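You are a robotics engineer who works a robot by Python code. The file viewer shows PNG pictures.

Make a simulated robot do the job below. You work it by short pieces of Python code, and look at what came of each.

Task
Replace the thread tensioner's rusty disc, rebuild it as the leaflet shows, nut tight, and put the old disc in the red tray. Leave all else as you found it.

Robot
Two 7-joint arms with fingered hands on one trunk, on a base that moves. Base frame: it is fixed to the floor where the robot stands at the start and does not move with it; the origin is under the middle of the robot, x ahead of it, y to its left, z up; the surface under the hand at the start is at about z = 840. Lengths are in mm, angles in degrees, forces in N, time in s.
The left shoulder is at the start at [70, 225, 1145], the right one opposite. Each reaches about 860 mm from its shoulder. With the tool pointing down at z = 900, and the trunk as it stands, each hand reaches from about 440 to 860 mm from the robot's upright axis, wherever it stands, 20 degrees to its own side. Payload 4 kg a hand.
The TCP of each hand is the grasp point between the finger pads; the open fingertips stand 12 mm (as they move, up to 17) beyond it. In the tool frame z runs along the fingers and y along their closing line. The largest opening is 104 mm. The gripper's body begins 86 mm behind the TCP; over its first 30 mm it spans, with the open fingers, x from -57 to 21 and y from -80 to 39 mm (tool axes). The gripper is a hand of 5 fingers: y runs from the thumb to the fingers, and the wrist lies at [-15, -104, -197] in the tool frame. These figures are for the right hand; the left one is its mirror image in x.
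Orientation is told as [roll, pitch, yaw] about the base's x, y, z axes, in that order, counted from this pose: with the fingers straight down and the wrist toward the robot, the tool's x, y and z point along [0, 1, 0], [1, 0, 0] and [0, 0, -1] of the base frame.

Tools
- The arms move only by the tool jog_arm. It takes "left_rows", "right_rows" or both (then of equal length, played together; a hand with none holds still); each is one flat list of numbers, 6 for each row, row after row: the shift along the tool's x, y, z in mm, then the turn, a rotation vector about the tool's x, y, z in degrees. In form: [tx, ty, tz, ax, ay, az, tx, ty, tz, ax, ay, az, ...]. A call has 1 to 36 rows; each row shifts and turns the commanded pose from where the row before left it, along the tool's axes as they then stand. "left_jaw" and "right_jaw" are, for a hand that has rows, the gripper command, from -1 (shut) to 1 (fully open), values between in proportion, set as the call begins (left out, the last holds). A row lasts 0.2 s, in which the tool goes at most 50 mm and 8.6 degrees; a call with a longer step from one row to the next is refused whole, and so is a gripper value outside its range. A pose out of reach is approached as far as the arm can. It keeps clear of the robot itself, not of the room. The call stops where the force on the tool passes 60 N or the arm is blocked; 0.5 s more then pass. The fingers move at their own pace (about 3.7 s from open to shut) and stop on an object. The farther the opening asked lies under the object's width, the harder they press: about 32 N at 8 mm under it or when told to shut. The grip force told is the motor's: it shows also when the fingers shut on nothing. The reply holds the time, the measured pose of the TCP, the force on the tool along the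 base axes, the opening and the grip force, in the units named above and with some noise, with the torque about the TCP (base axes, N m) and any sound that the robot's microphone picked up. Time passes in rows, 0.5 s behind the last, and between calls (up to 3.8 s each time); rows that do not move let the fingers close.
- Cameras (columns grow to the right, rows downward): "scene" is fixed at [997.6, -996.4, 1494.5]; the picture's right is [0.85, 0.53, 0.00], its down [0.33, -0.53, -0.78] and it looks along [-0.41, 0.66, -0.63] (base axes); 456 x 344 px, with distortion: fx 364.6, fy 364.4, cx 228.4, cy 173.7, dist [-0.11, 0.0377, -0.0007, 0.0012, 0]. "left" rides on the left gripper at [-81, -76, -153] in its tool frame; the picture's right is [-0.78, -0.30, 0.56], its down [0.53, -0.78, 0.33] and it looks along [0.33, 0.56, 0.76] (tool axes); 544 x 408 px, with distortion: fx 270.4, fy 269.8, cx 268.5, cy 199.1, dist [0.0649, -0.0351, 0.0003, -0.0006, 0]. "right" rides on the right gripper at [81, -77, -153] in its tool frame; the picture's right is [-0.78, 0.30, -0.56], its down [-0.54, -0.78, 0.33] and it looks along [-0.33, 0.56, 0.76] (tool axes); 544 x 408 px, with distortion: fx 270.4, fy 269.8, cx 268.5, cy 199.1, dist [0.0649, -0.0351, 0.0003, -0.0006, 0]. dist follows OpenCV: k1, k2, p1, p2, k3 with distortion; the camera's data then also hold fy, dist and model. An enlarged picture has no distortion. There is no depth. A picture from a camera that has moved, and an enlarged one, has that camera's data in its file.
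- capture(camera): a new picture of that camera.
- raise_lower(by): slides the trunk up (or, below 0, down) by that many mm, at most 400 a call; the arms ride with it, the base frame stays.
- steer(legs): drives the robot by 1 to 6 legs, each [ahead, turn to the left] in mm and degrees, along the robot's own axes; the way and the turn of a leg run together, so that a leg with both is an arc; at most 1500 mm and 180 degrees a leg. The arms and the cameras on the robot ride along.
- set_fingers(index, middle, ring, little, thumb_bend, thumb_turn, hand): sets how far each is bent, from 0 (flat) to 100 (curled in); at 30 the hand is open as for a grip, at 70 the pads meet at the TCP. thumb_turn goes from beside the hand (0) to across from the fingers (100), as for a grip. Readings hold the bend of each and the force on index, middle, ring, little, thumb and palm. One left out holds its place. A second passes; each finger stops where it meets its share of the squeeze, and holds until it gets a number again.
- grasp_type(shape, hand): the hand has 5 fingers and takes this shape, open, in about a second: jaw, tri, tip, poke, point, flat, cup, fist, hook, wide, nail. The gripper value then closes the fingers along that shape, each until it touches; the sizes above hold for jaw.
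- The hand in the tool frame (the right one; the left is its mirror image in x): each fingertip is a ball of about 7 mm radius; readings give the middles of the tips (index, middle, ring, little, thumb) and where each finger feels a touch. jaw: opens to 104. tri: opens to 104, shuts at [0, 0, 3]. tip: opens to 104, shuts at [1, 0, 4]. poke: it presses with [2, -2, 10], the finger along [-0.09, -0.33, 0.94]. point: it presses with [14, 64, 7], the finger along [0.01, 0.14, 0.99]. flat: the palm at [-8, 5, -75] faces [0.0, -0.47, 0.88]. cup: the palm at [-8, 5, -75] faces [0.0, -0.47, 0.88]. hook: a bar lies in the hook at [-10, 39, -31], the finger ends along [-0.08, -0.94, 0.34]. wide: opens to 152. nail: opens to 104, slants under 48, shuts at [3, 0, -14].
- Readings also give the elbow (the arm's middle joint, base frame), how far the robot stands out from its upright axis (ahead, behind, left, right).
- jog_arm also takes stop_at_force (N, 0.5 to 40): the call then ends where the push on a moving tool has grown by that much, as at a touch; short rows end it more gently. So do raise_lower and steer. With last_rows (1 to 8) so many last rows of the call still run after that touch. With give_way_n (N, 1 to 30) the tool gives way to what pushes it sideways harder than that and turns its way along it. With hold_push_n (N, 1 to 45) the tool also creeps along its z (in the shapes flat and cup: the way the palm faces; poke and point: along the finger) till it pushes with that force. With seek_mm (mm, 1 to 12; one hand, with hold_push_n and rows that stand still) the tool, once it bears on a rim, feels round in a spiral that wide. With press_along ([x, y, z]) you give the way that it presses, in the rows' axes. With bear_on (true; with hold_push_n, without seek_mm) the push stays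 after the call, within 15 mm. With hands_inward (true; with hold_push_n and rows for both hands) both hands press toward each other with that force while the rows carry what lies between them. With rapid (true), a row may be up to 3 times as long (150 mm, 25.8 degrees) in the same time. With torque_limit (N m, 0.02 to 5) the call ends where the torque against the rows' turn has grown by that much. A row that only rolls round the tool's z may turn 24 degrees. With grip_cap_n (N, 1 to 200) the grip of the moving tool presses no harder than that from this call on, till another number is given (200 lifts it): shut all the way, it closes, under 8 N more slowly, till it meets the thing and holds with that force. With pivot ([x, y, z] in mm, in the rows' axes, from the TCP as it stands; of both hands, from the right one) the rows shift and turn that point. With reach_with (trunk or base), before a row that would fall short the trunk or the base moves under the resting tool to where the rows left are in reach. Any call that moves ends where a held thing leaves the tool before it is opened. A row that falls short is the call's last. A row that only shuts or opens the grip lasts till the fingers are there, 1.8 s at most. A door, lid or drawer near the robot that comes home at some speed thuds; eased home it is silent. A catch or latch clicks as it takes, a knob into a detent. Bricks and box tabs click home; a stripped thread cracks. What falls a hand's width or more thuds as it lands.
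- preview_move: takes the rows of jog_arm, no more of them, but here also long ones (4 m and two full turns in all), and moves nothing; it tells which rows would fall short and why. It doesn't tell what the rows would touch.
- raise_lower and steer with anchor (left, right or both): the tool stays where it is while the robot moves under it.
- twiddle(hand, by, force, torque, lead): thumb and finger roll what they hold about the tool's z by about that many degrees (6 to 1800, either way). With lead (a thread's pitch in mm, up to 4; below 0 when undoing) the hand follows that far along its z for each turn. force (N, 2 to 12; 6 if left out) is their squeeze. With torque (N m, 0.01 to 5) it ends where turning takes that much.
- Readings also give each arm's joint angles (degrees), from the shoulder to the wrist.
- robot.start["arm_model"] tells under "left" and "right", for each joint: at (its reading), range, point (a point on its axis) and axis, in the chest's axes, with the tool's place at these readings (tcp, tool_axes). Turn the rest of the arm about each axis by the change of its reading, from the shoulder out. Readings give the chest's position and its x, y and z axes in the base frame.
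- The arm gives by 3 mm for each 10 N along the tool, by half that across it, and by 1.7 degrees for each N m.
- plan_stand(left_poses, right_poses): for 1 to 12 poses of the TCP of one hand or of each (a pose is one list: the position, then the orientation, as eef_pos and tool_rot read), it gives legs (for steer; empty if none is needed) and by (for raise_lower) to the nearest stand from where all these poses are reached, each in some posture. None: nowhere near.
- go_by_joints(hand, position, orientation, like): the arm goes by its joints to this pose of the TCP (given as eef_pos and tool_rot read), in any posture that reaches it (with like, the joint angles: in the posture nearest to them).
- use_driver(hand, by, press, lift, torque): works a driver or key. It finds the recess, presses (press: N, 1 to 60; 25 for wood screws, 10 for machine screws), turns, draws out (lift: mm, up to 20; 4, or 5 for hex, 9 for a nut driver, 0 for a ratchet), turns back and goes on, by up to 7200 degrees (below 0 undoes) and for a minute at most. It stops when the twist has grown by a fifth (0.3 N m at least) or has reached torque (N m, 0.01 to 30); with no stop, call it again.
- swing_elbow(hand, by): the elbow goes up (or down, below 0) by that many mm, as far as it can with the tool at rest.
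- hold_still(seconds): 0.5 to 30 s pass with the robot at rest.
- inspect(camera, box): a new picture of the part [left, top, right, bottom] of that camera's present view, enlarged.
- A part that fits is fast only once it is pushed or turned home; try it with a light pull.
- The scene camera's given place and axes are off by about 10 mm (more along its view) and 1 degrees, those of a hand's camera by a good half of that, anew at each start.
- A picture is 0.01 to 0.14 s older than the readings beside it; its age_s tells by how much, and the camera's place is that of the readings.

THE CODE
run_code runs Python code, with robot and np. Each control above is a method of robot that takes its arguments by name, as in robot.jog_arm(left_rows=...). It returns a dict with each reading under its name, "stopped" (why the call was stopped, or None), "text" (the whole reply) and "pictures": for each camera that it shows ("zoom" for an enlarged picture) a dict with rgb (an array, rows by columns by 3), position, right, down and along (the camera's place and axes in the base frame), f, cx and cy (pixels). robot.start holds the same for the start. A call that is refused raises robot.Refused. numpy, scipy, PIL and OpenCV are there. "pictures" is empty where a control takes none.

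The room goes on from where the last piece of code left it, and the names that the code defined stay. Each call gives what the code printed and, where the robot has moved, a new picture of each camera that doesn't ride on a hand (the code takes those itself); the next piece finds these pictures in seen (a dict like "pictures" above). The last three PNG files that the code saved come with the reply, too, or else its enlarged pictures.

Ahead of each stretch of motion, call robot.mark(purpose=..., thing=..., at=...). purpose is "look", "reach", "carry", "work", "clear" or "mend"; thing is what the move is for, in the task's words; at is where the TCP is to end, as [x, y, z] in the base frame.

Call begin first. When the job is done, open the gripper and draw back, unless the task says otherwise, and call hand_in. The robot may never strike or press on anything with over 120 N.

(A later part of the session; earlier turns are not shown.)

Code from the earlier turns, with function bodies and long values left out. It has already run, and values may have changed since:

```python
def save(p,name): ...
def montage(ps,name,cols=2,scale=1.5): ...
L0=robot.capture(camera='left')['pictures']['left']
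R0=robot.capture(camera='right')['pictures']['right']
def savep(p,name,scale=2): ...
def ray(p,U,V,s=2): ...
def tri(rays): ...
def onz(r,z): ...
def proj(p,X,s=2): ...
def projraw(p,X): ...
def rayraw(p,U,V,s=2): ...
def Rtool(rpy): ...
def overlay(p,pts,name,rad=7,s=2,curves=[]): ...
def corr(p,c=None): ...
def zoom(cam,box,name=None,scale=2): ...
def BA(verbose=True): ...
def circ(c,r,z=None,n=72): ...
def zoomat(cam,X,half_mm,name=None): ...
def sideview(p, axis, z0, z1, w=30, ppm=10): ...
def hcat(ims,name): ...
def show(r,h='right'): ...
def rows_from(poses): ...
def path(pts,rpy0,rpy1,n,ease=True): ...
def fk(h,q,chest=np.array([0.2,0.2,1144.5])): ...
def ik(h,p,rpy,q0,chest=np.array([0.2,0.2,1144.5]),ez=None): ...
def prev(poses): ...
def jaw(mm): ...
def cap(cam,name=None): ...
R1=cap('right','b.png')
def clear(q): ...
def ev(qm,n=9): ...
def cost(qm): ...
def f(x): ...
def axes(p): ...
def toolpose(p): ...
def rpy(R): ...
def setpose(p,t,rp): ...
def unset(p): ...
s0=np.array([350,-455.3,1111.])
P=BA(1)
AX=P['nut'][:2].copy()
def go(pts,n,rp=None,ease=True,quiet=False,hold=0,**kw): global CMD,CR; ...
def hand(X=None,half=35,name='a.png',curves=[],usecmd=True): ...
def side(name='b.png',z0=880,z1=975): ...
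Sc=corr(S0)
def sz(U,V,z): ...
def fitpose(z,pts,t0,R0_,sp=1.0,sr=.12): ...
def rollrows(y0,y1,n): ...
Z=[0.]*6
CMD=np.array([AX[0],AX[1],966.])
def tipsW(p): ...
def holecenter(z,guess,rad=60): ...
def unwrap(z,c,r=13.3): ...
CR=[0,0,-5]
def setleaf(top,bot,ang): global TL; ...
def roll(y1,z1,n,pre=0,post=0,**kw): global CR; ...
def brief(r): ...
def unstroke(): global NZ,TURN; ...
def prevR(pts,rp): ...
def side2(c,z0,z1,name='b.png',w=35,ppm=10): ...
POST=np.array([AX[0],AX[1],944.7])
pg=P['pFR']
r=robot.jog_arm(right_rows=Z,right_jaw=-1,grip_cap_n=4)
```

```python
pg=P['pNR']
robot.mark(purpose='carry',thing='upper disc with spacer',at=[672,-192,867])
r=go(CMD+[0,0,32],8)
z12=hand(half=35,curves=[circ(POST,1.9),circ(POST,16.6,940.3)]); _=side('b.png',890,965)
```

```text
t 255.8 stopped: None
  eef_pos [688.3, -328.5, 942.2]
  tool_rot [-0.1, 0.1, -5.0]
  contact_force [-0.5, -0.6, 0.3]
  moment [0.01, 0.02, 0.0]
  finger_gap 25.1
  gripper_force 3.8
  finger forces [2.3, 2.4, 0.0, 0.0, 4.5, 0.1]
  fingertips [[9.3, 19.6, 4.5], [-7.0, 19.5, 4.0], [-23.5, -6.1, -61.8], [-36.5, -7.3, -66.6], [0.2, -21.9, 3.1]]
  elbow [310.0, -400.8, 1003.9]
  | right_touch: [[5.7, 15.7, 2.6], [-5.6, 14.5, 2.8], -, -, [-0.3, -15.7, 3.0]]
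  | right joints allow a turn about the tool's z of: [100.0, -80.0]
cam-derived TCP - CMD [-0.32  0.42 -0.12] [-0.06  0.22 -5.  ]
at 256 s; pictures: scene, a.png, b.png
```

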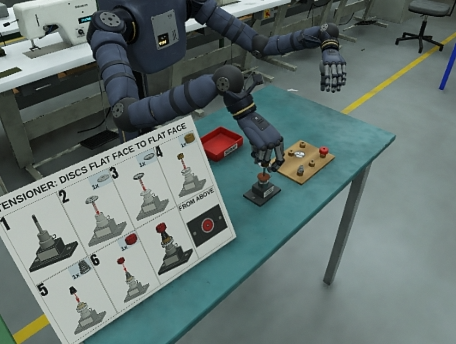

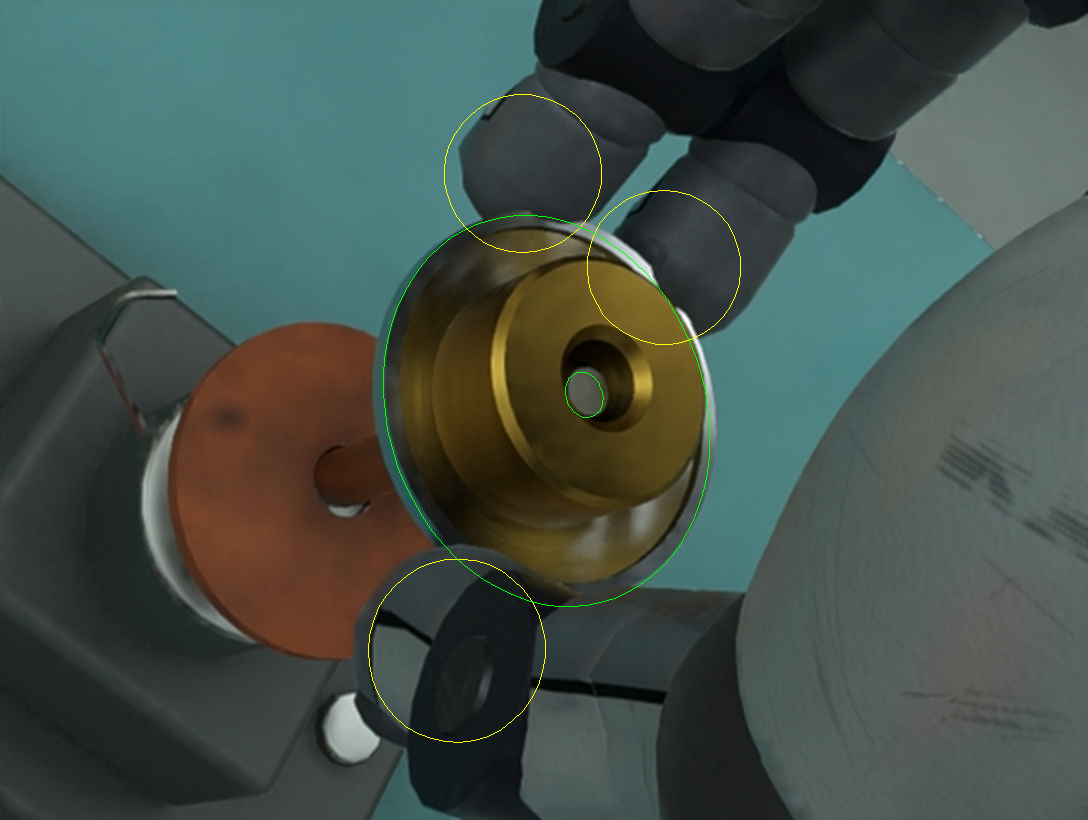

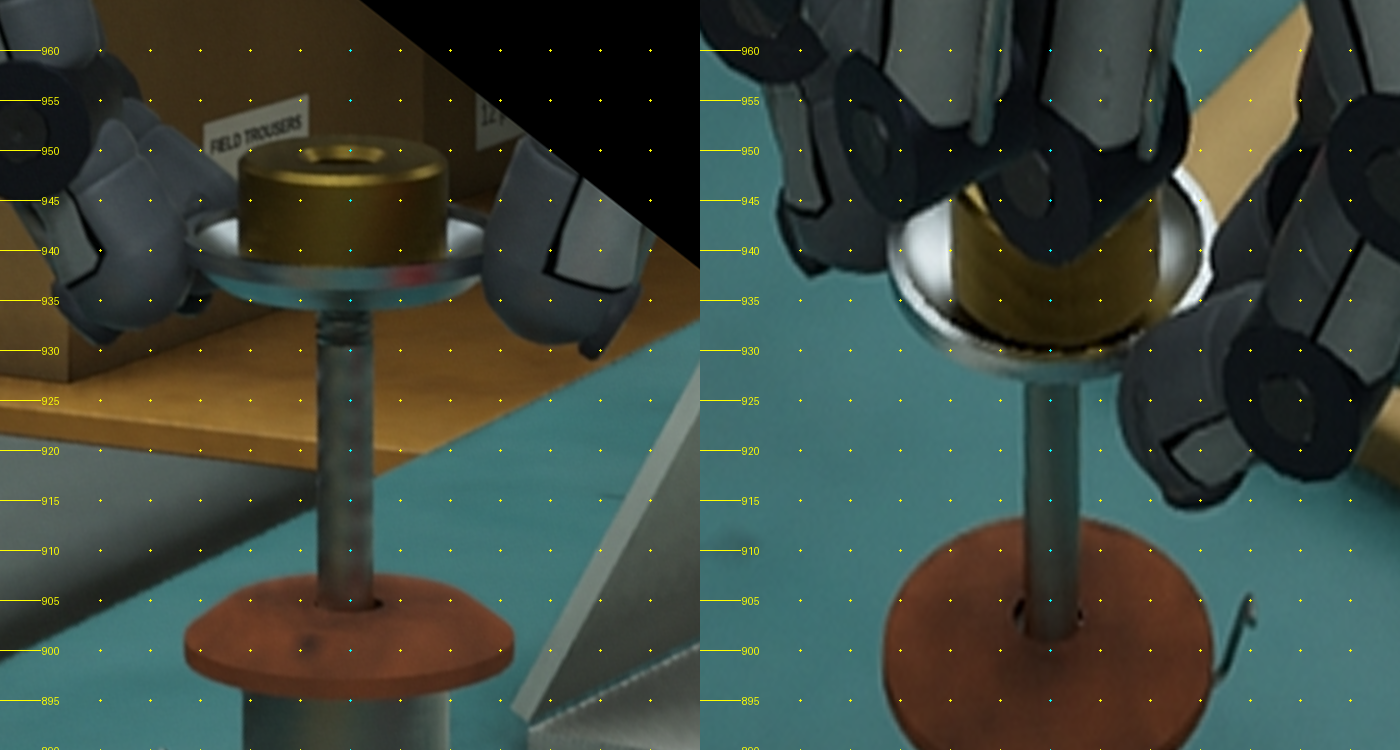

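```python
ZUP=z12; ZUPCMD=CMD.copy()
r=go([CMD+[0,0,18],CMD+[0,0,28],CMD+[-5,45,26],[pg[0]-.3,pg[1],925],[pg[0]-.3,pg[1],878]],20)
z11=hand(half=35,curves=[circ(pg,1.4),circ(pg,9.2,859.6),circ(pg,9.2,847.5),circ(pg,16.6,876.3)]); _=side2(pg,835,905)
```

```text
t 260.3 stopped: None
  eef_pos [671.1, -192.5, 879.7]
  tool_rot [-0.1, 0.2, -5.0]
  contact_force [-0.4, 0.6, -0.7]
  moment [0.0, 0.01, -0.01]
  finger_gap 27.2
  gripper_force 4.1
  finger forces [2.0, 2.6, 0.0, 0.1, 4.5, 0.0]
  fingertips [[9.3, 19.6, 4.5], [-7.0, 19.5, 4.0], [-25.1, -5.8, -63.2], [-36.5, -5.6, -68.1], [-1.4, -22.0, 3.5]]
  elbow [319.3, -344.3, 961.8]
  | right_touch: [[7.2, 15.2, 2.6], [-6.2, 15.6, 3.2], -, -, [-0.8, -16.5, 3.0]]
  | right joints allow a turn about the tool's z of: [100.0, -100.0]
cam-derived TCP - CMD [-0.87  0.22  1.22] [-0.07  0.21 -4.94]
at 260 s; pictures: scene, a.png, b.png
```

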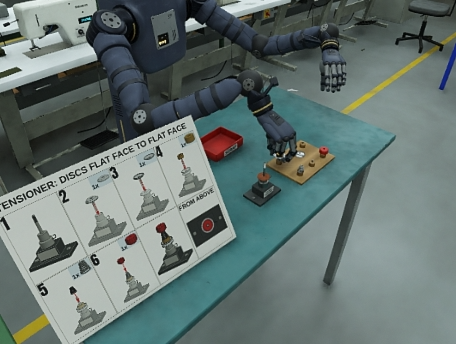

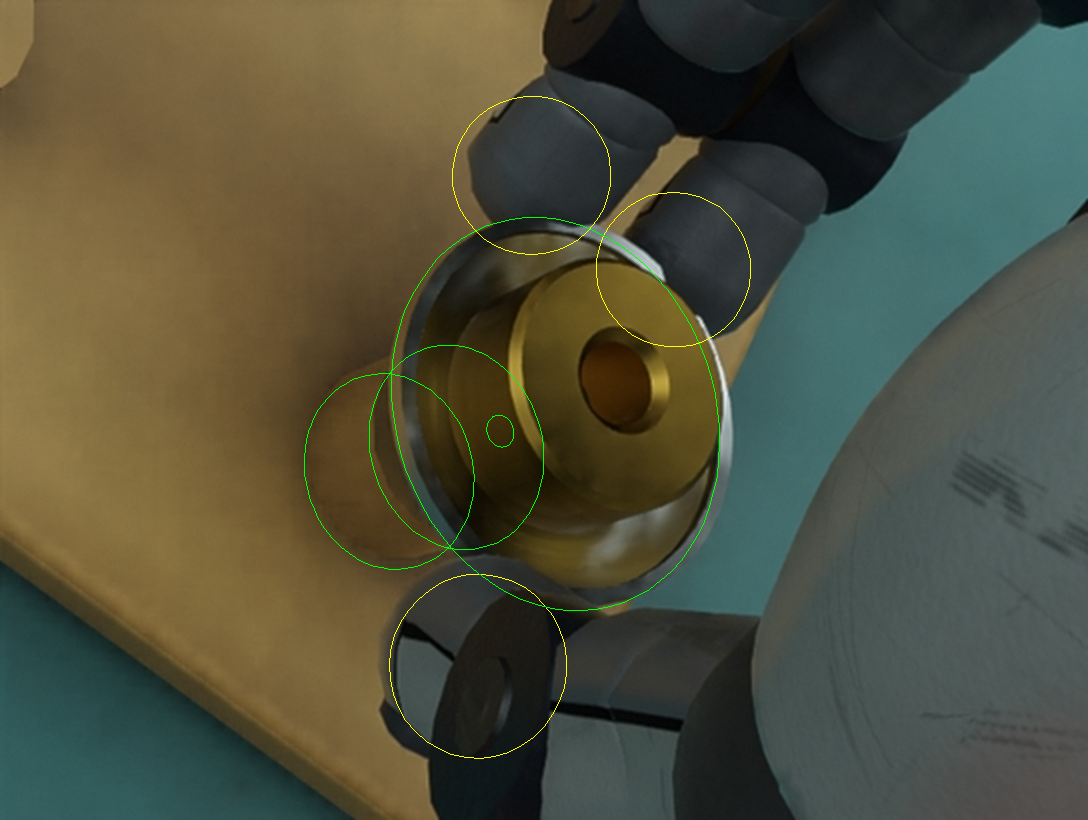

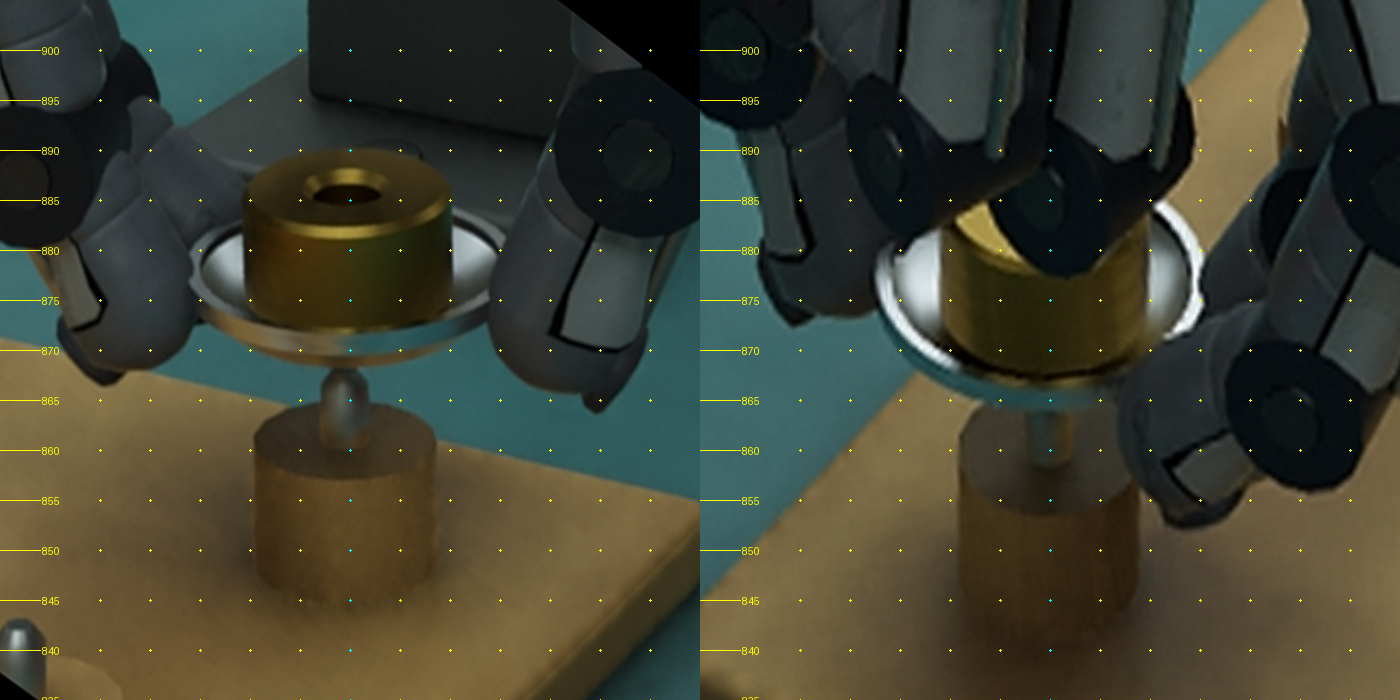

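```python
r=go([CMD+[0.6,0.1,-3],CMD+[0.6,0.1,-12.9]],6,stop_at_force=1.5)
_=side2(pg,835,905)
```

```text
t 261.8 stopped: None
  eef_pos [671.8, -191.4, 866.5]
  tool_rot [-0.1, 0.1, -5.0]
  contact_force [-0.4, -0.5, 0.9]
  moment [0.02, 0.02, -0.01]
  finger_gap 26.3
  gripper_force 4.1
  finger forces [2.7, 2.1, 0.0, 0.0, 4.5, 0.1]
  fingertips [[7.5, 19.9, 4.5], [-7.0, 19.5, 4.0], [-25.1, -5.8, -63.2], [-36.5, -5.6, -68.1], [0.3, -22.6, 2.2]]
  elbow [315.4, -343.2, 955.7]
  | right_touch: [[5.9, 14.5, 3.1], [-6.1, 14.6, 2.9], -, -, [-0.2, -16.5, 2.8]]
  | right joints allow a turn about the tool's z of: [100.0, -100.0]
at 262 s; pictures: scene, b.png
```

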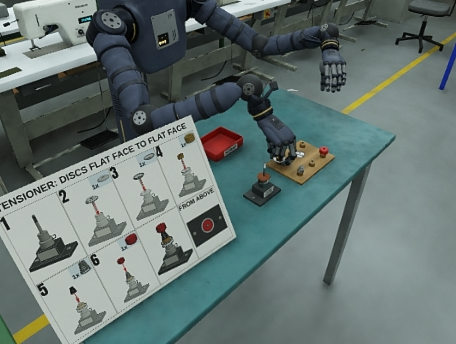

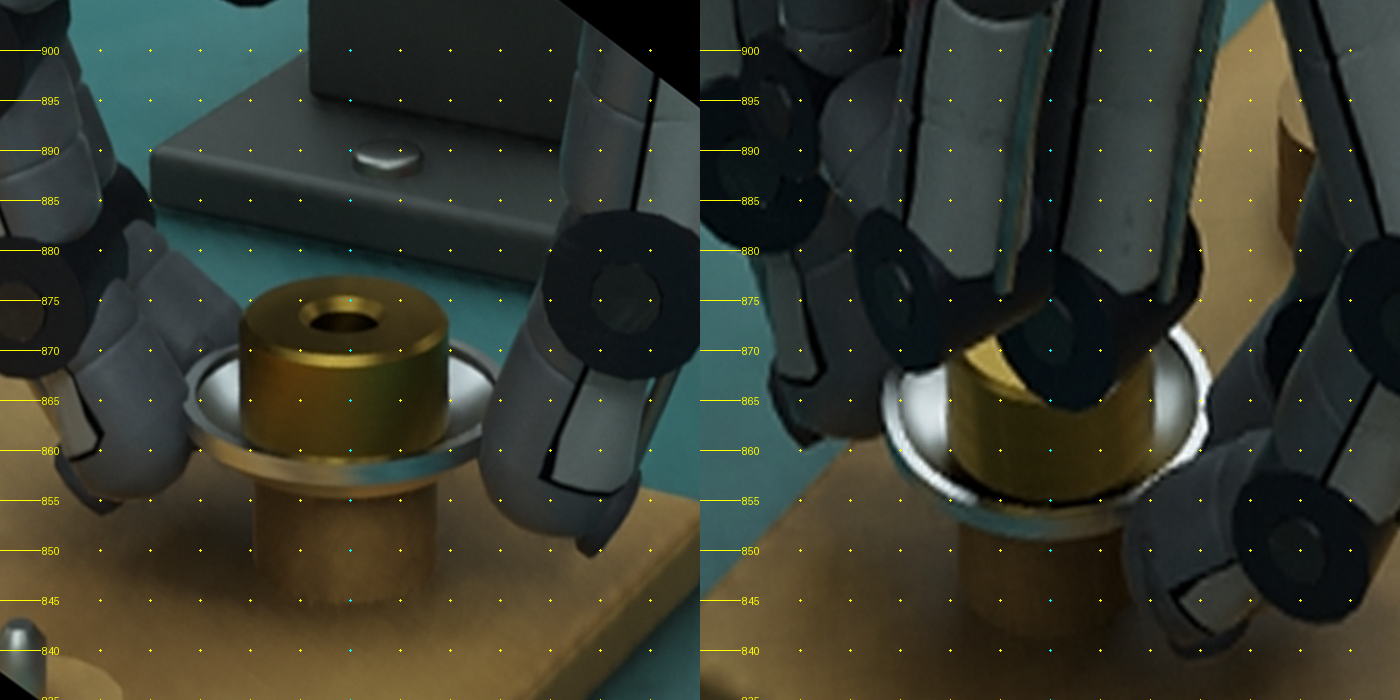

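```python
UPPOSE=(CMD.copy(),list(CR))
robot.mark(purpose='clear',thing='upper disc with spacer',at=[672,-192,900])
r=robot.jog_arm(right_rows=Z,right_jaw=jaw(48)); brief(r)
robot.mark(purpose='reach',thing='rusty disc',at=[688,-329,902])
r=go([CMD+[0,0,50],[678,-240,980],[AX[0],AX[1]+8,985],[AX[0]-.3,AX[1],956]],12,quiet=True); brief(r)
assert r['right_finger_gap']>44
r=go([AX[0]-.3,AX[1],901.8],7,quiet=True); brief(r)
assert max(r['right_finger forces'])<.5
r=robot.jog_arm(right_rows=Z,right_jaw=-1,grip_cap_n=4); show(r)
z12=hand(half=35,curves=[circ(POST,1.9),circ(POST,16.6,900.3)]); _=side('b.png',880,955); _=side2(pg,835,895,'c.png')
```

```text
263.2 None [671.7, -191.3, 866.1] [-0.1, 0.2, -5.0] F [-0.2, -0.1, 0.1] [-0.1, -0.35, 0.21] M [-0.03, 0.0, -0.04] gap 47.5 [0.0, 0.1, 0.0, 0.0, 0.0, 0.1] []
265.9 None [687.7, -329.3, 957.4] [-0.1, 0.2, -5.0] F [-0.2, 0.1, -0.5] None M [0.01, 0.01, -0.01] gap 47.6 [0.0, 0.0, 0.1, 0.1, 0.0, 0.0] []
267.6 None [688.1, -328.2, 902.0] [-0.1, 0.2, -5.0] F [-0.7, 0.0, 0.2] None M [-0.02, -0.02, -0.01] gap 47.6 [0.1, 0.1, 0.0, 0.0, 0.0, 0.0] []
t 269.1 stopped: None
  eef_pos [687.7, -328.2, 901.8]
  tool_rot [-0.1, 0.2, -5.0]
  contact_force [-3.3, 0.0, -0.3]
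  moment [0.02, -0.02, 0.01]
  finger_gap 24.1
  gripper_force 3.7
  finger forces [0.0, 0.0, 0.0, 0.0, 2.2, 0.0]
  fingertips [[7.9, 17.0, 3.9], [-7.7, 18.5, 3.6], [-25.3, -6.5, -59.0], [-36.4, -7.8, -65.2], [0.7, -17.6, 1.9]]
  elbow [300.8, -402.7, 986.8]
  | right_mean force: [0.16, 0.05, 0.09]
  | right_touch: [-, -, -, -, [-0.3, -12.6, 0.7]]
  | right joints allow a turn about the tool's z of: [100.0, -70.0]
cam-derived TCP - CMD [-2.23 -0.1   0.34] [-0.15  0.12 -4.9 ]
at 272 s; pictures: scene, a.png, b.png, c.png
```

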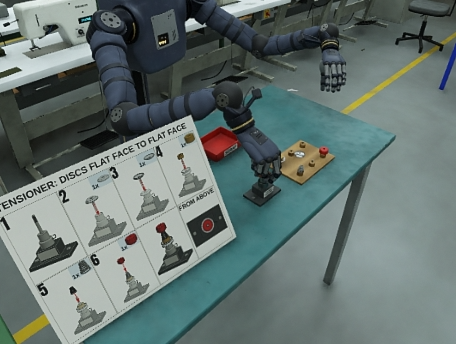

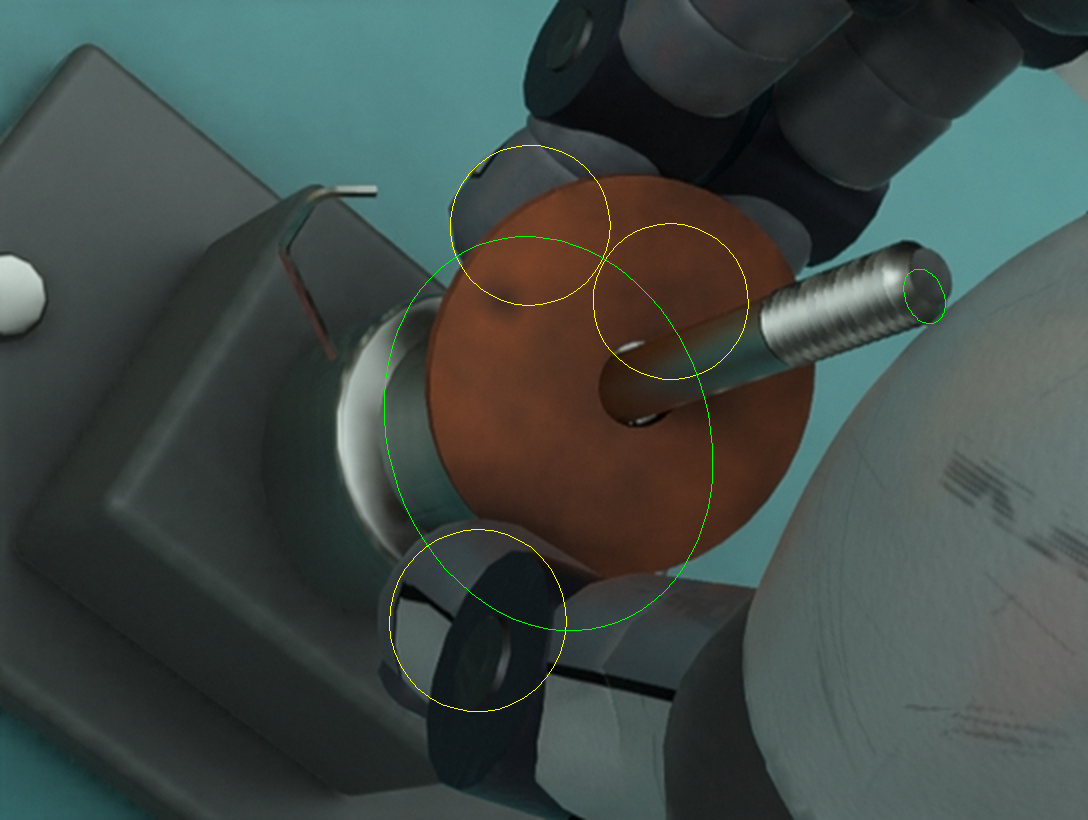

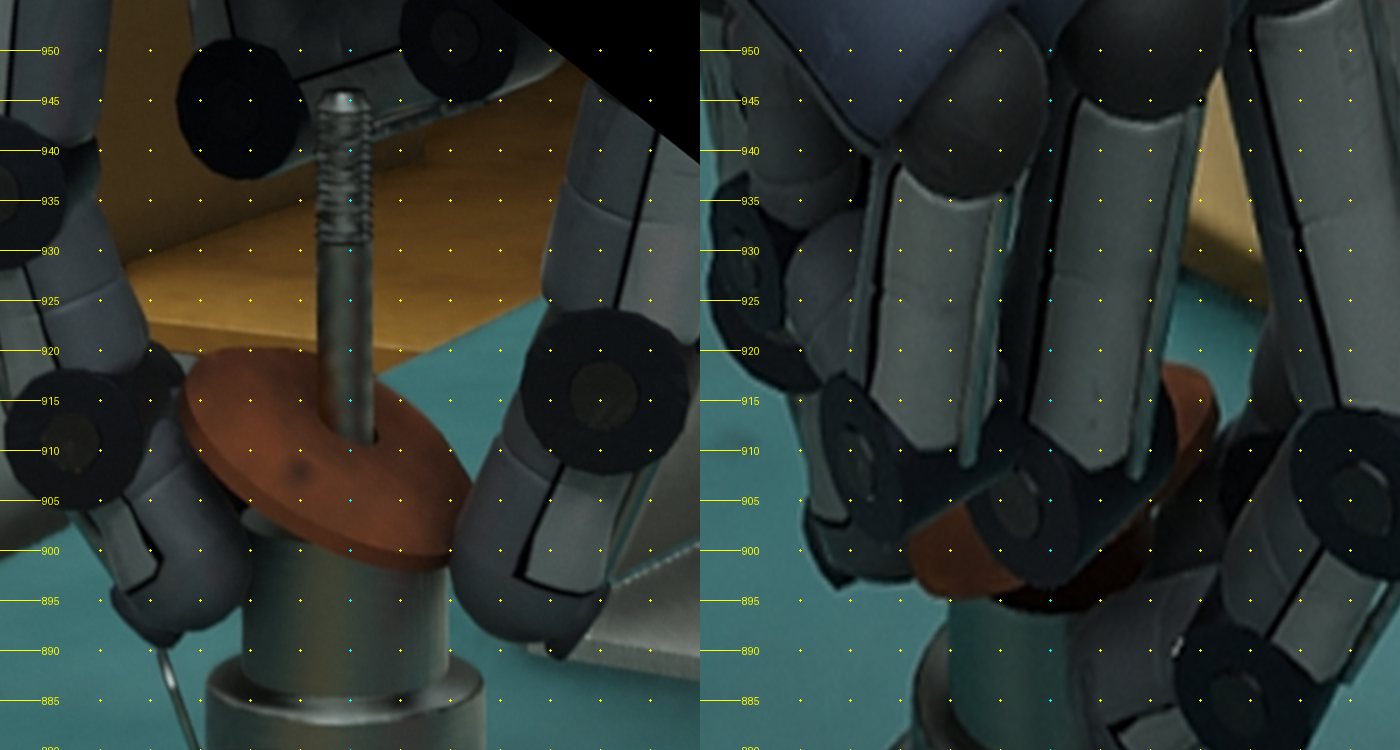

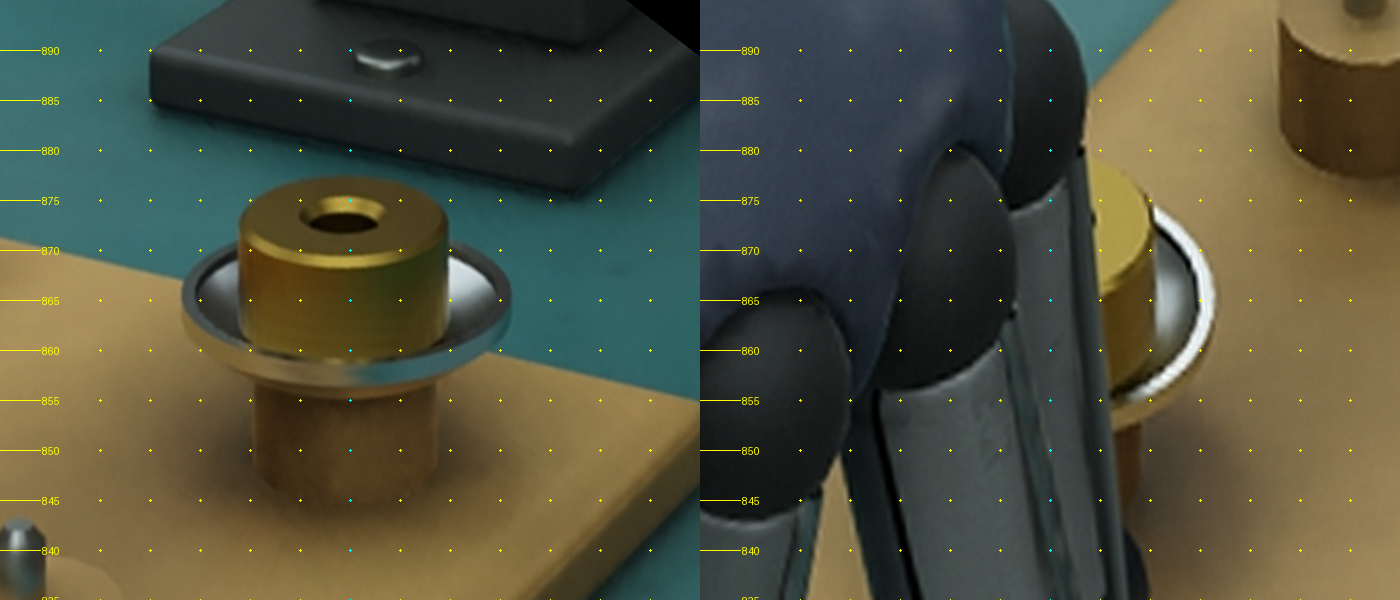

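```python
robot.mark(purpose='mend',thing='rusty disc',at=[688,-329,903])
r=go(CMD+[0.3,0,1.4],2,hold=3,right_jaw=jaw(40))
z12=hand(half=35,curves=[circ(POST,1.9),circ(POST,16.6,900.3)]); _=side('b.png',880,955)
```

```text
t 274.4 stopped: None
  eef_pos [686.7, -328.7, 904.3]
  tool_rot [-0.1, 0.2, -5.0]
  contact_force [-0.3, -0.7, -0.5]
  moment [0.02, -0.02, -0.01]
  finger_gap 39.8
  gripper_force 0.0
  finger forces [0.0, 0.1, 0.0, 0.0, 0.1, 0.0]
  fingertips [[9.6, 27.1, 3.8], [-8.1, 26.8, 4.1], [-24.4, -7.9, -55.0], [-35.9, -7.9, -61.7], [-0.8, -29.0, 2.9]]
  elbow [302.0, -402.5, 986.2]
  | right_mean force: [0.0, 0.4, 0.06]
  | right joints allow a turn about the tool's z of: [100.0, -70.0]
cam-derived TCP - CMD [-1.44  0.17 -0.6 ] [-0.12  0.2  -4.92]
at 274 s; pictures: scene, a.png, b.png
```

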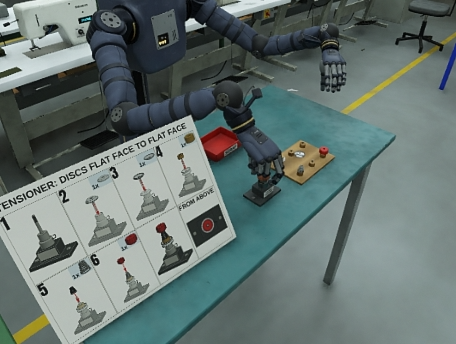

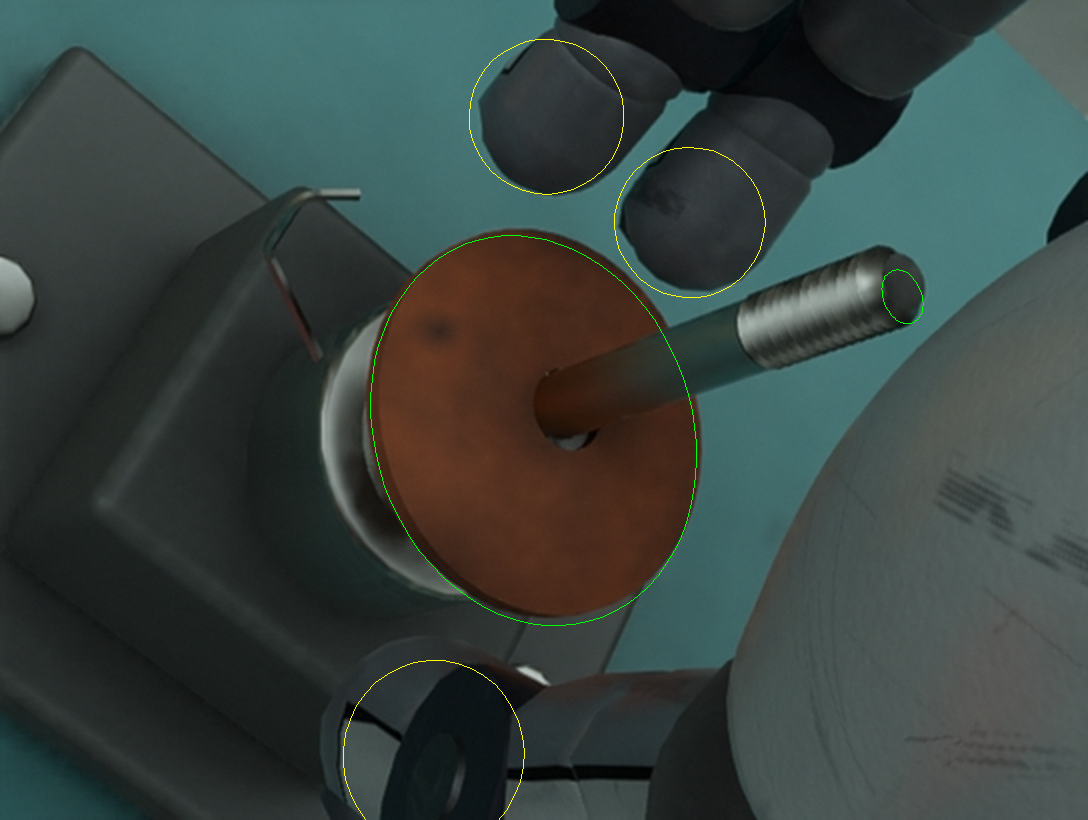

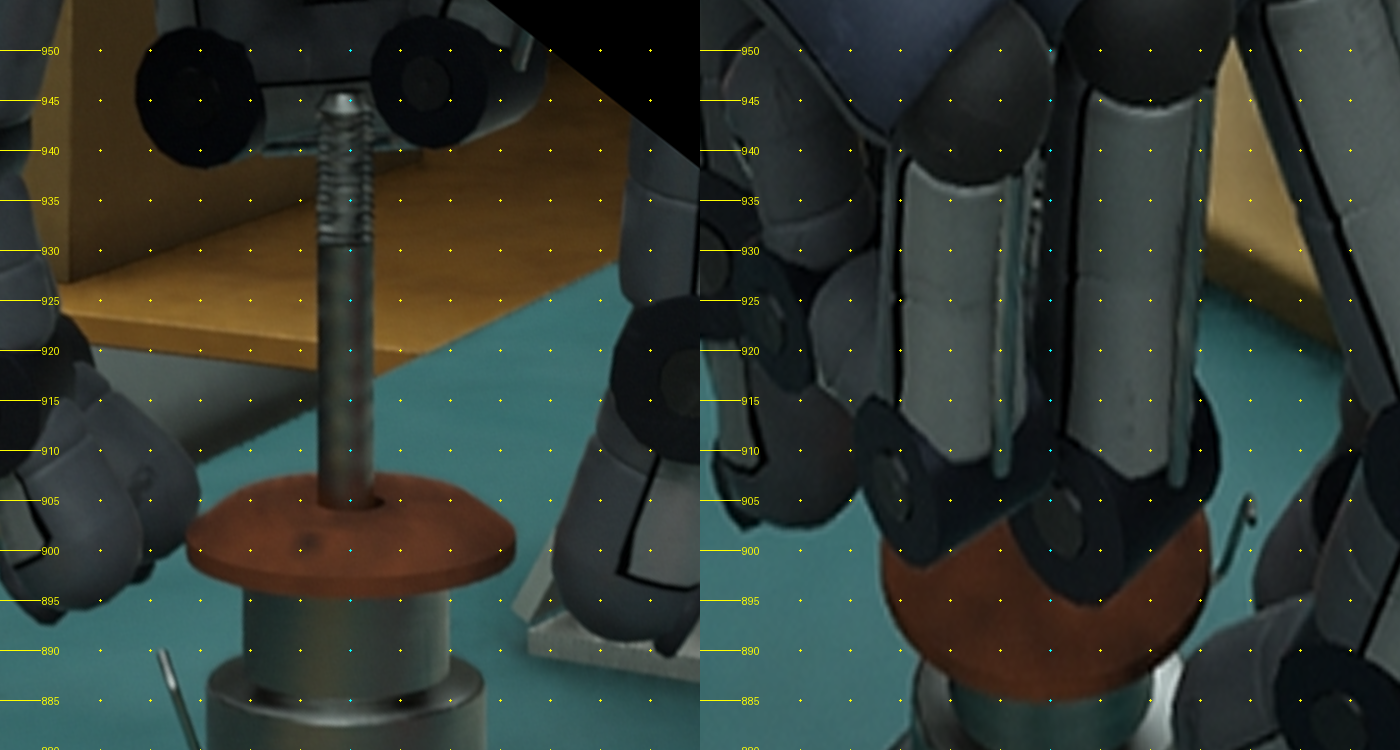

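```python
r=robot.jog_arm(right_rows=Z,right_jaw=-1,grip_cap_n=3); show(r)
z12=hand(half=35,curves=[circ(POST,1.9),circ(POST,16.6,900.3)]); _=side('b.png',880,955)
```

```text
t 275.7 stopped: None
  eef_pos [686.8, -328.5, 904.4]
  tool_rot [-0.1, 0.2, -5.0]
  contact_force [-0.1, 0.6, 0.7]
  moment [0.01, 0.0, -0.01]
  finger_gap 29.0
  gripper_force 2.9
  finger forces [1.2, 1.6, 0.0, 0.0, 2.3, 0.0]
  fingertips [[7.8, 20.8, 3.4], [-8.6, 20.6, 3.9], [-24.9, -6.5, -59.0], [-35.8, -7.8, -63.8], [-0.2, -23.1, 3.0]]
  elbow [302.0, -402.5, 986.2]
  | right_mean force: [0.17, -0.11, 0.06]
  | right_touch: [[6.3, 15.6, 4.8], [-7.7, 15.7, 3.5], -, -, [-0.3, -15.0, 3.3]]
  | right joints allow a turn about the tool's z of: [100.0, -70.0]
cam-derived TCP - CMD [-1.3   0.41 -0.49] [-0.11  0.19 -4.91]
at 276 s; pictures: scene, a.png, b.png
```

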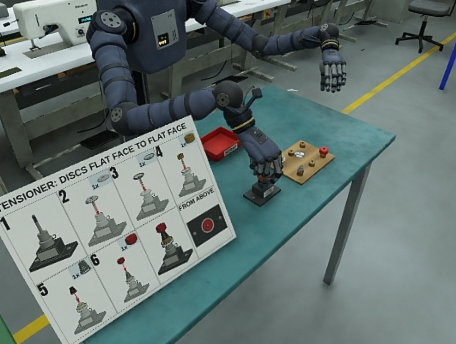

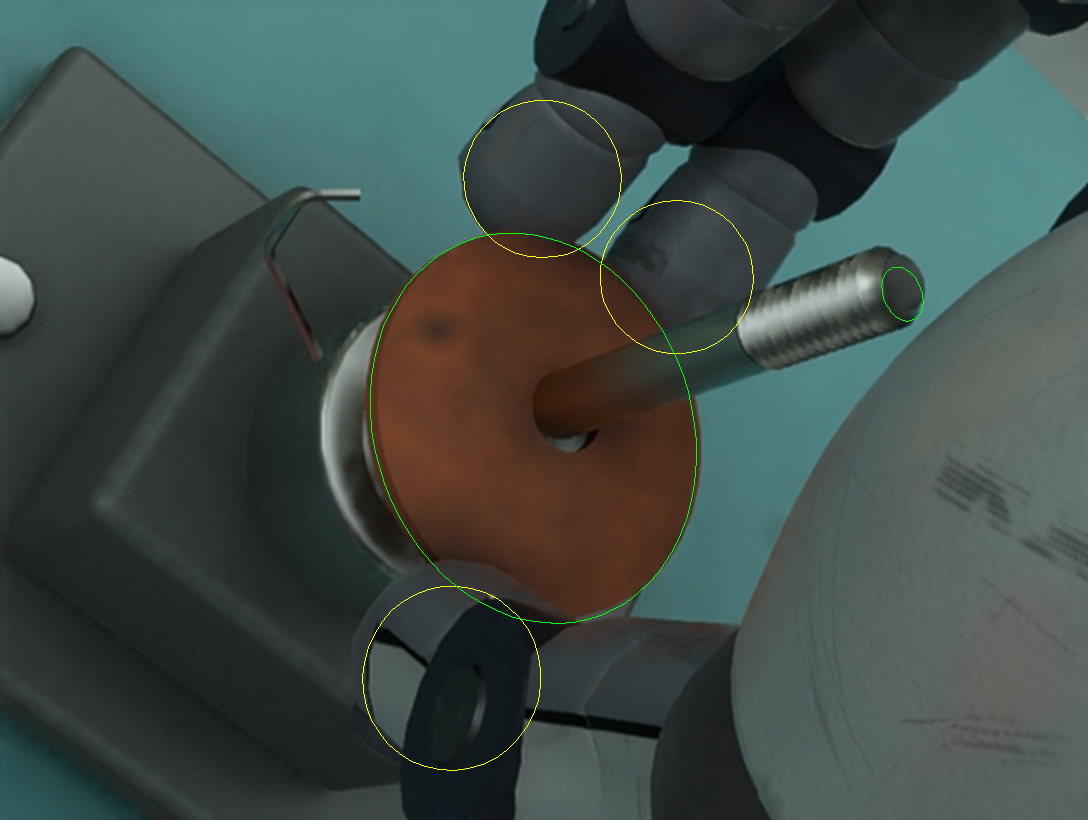

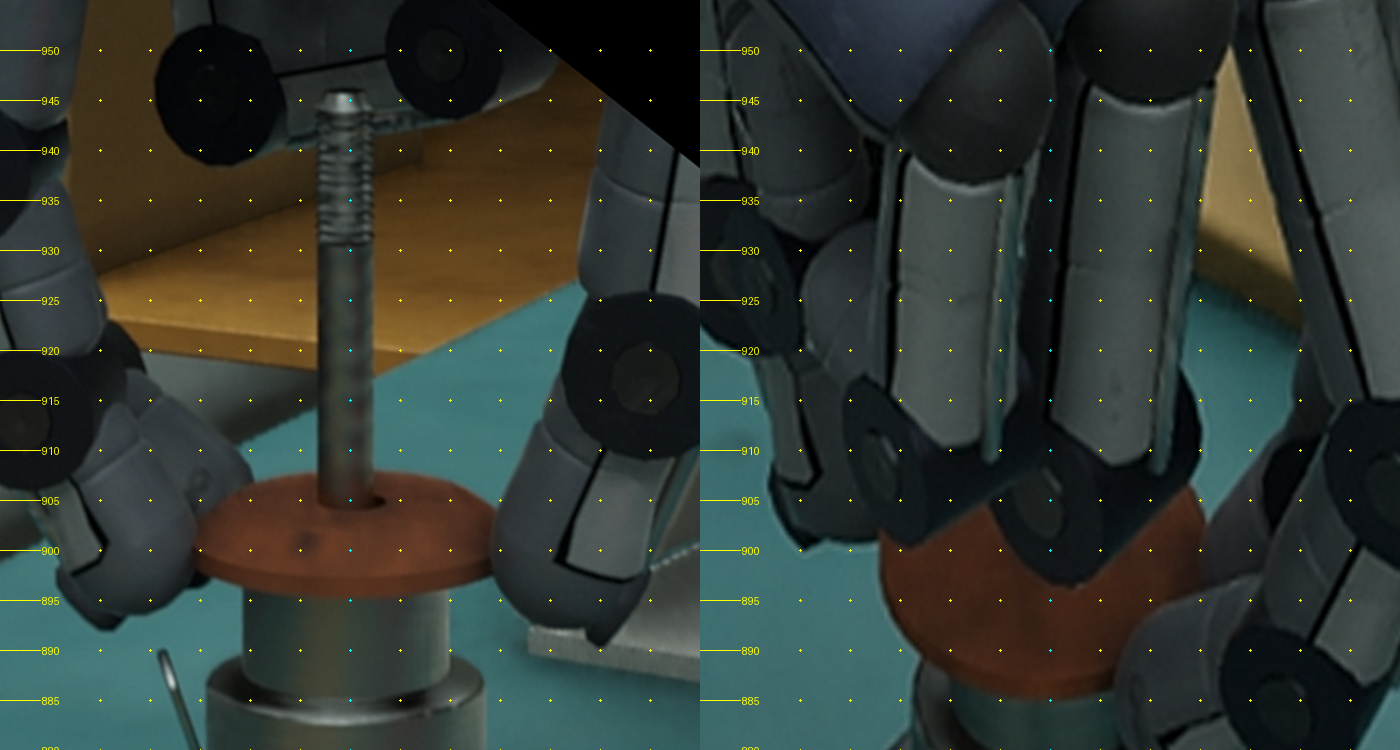

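```python
R0['cam']='right'; L0['cam']='left'; setpose(R0,s0,[0,0,0]); setpose(R1,s0+[225,193.5,-126],[0,0,-30])
c1,e=tri([rayraw(Sc,487,276),rayraw(corr(R0),54,93),rayraw(corr(L0),970,643)]); print(c1,e)
cs=[onz(rayraw(corr(R0),*uv),c1[2]) for uv in [(54,93),(222,235),(100,320)]]; print(cs,(cs[0]+cs[2])/2)
robot.mark(purpose='carry',thing='old disc',at=[480,-195,858])
r=go(CMD+[0.3,0,34],8)
z12=hand(half=35,curves=[circ(POST,1.9),circ(POST,16.6,934.3)]); _=side('b.png',885,960)
print(prevR([CMD+[0,0,25],[560,-240,950],[485,-195,890],[485,-195,858],[485,-195,900],[707,-118,900],[707,-118,860]],[0,0,-10]))
```

```text
[ 529.65 -153.84  866.91] [np.float64(0.42640770774406145), np.float64(1.080238188751347), np.float64(0.7927481783757394)]
[array([ 529.51, -152.68,  866.91]), array([ 510.25, -276.4 ,  866.91]), array([ 412.86, -264.19,  866.91])] [ 471.19 -208.43  866.91]
t 277.8 stopped: None
  eef_pos [687.6, -329.2, 936.9]
  tool_rot [-0.1, 0.1, -5.0]
  contact_force [0.2, -1.0, 0.9]
  moment [-0.02, 0.02, -0.02]
  finger_gap 29.2
  gripper_force 2.4
  finger forces [1.2, 1.6, 0.1, 0.0, 2.6, 0.1]
  fingertips [[9.6, 20.6, 3.8], [-8.6, 20.6, 3.9], [-25.0, -5.6, -60.8], [-37.5, -7.2, -67.1], [-0.2, -23.1, 3.0]]
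  elbow [311.4, -402.0, 1000.9]
  | right_touch: [[5.9, 14.7, 4.0], [-6.1, 14.7, 4.5], -, -, [0.2, -16.0, 3.1]]
  | right joints allow a turn about the tool's z of: [100.0, -70.0]
cam-derived TCP - CMD [ 0.28 -1.03  1.38] [-0.23  0.11 -4.91]
['every row is in reach']
at 278 s; pictures: scene, a.png, b.png
```

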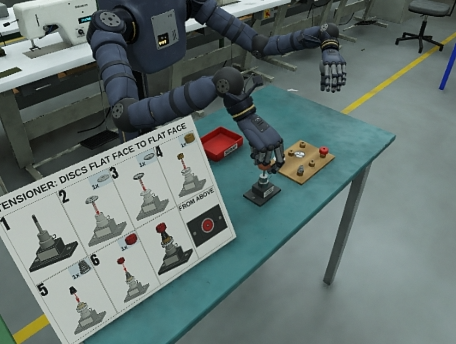

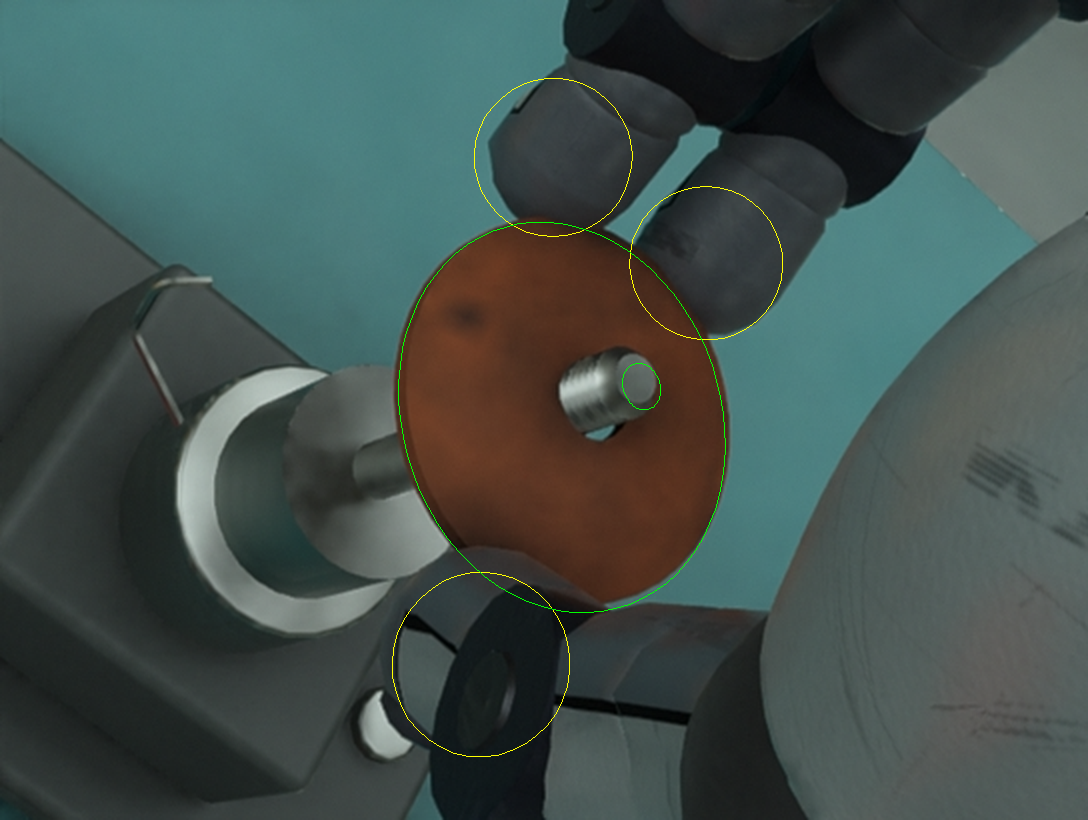

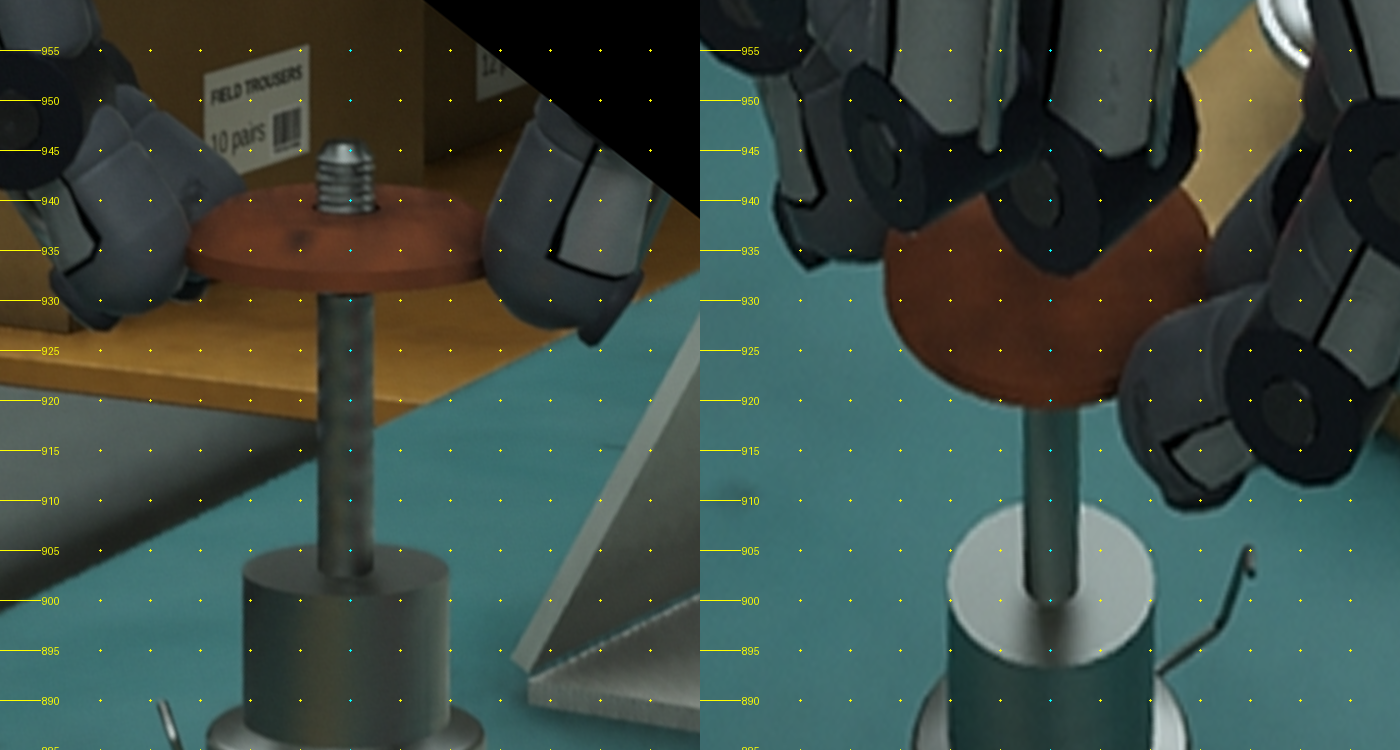

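```python
TR=np.array([472,-203,885.])
r=go([CMD+[0,0,22],CMD+[0,0,30],CMD+[-50,35,28],[TR[0],TR[1],920],TR],20,rp=[0,0,-12]); print(r['right_joint angles'])
_=cap('right','a.png'); _=zoomat('scene',TR,80,'b.png')
p=cap('right'); setpose(p,CMD,CR); PT=p
```

```text
t 282.0 stopped: None
  eef_pos [470.5, -203.2, 884.7]
  tool_rot [0.1, 0.0, -12.1]
  contact_force [-0.6, 0.2, -1.2]
  moment [0.01, -0.01, 0.04]
  finger_gap 28.1
  gripper_force 2.9
  finger forces [1.0, 1.6, 0.0, 0.1, 2.5, 0.1]
  fingertips [[9.3, 20.3, 4.0], [-8.6, 20.6, 3.9], [-25.0, -5.6, -60.8], [-37.5, -7.2, -67.1], [-0.2, -23.1, 3.0]]
  elbow [219.1, -416.4, 919.4]
  | right_touch: [[6.6, 14.6, 4.1], [-6.7, 14.8, 4.3], -, -, [-0.3, -15.9, 4.2]]
  | right joints allow a turn about the tool's z of: [10.0, -250.0]
[30.2, 37.0, -32.6, 130.8, 22.0, -107.0, 55.8]
at 282 s; pictures: scene, a.png, b.png
```

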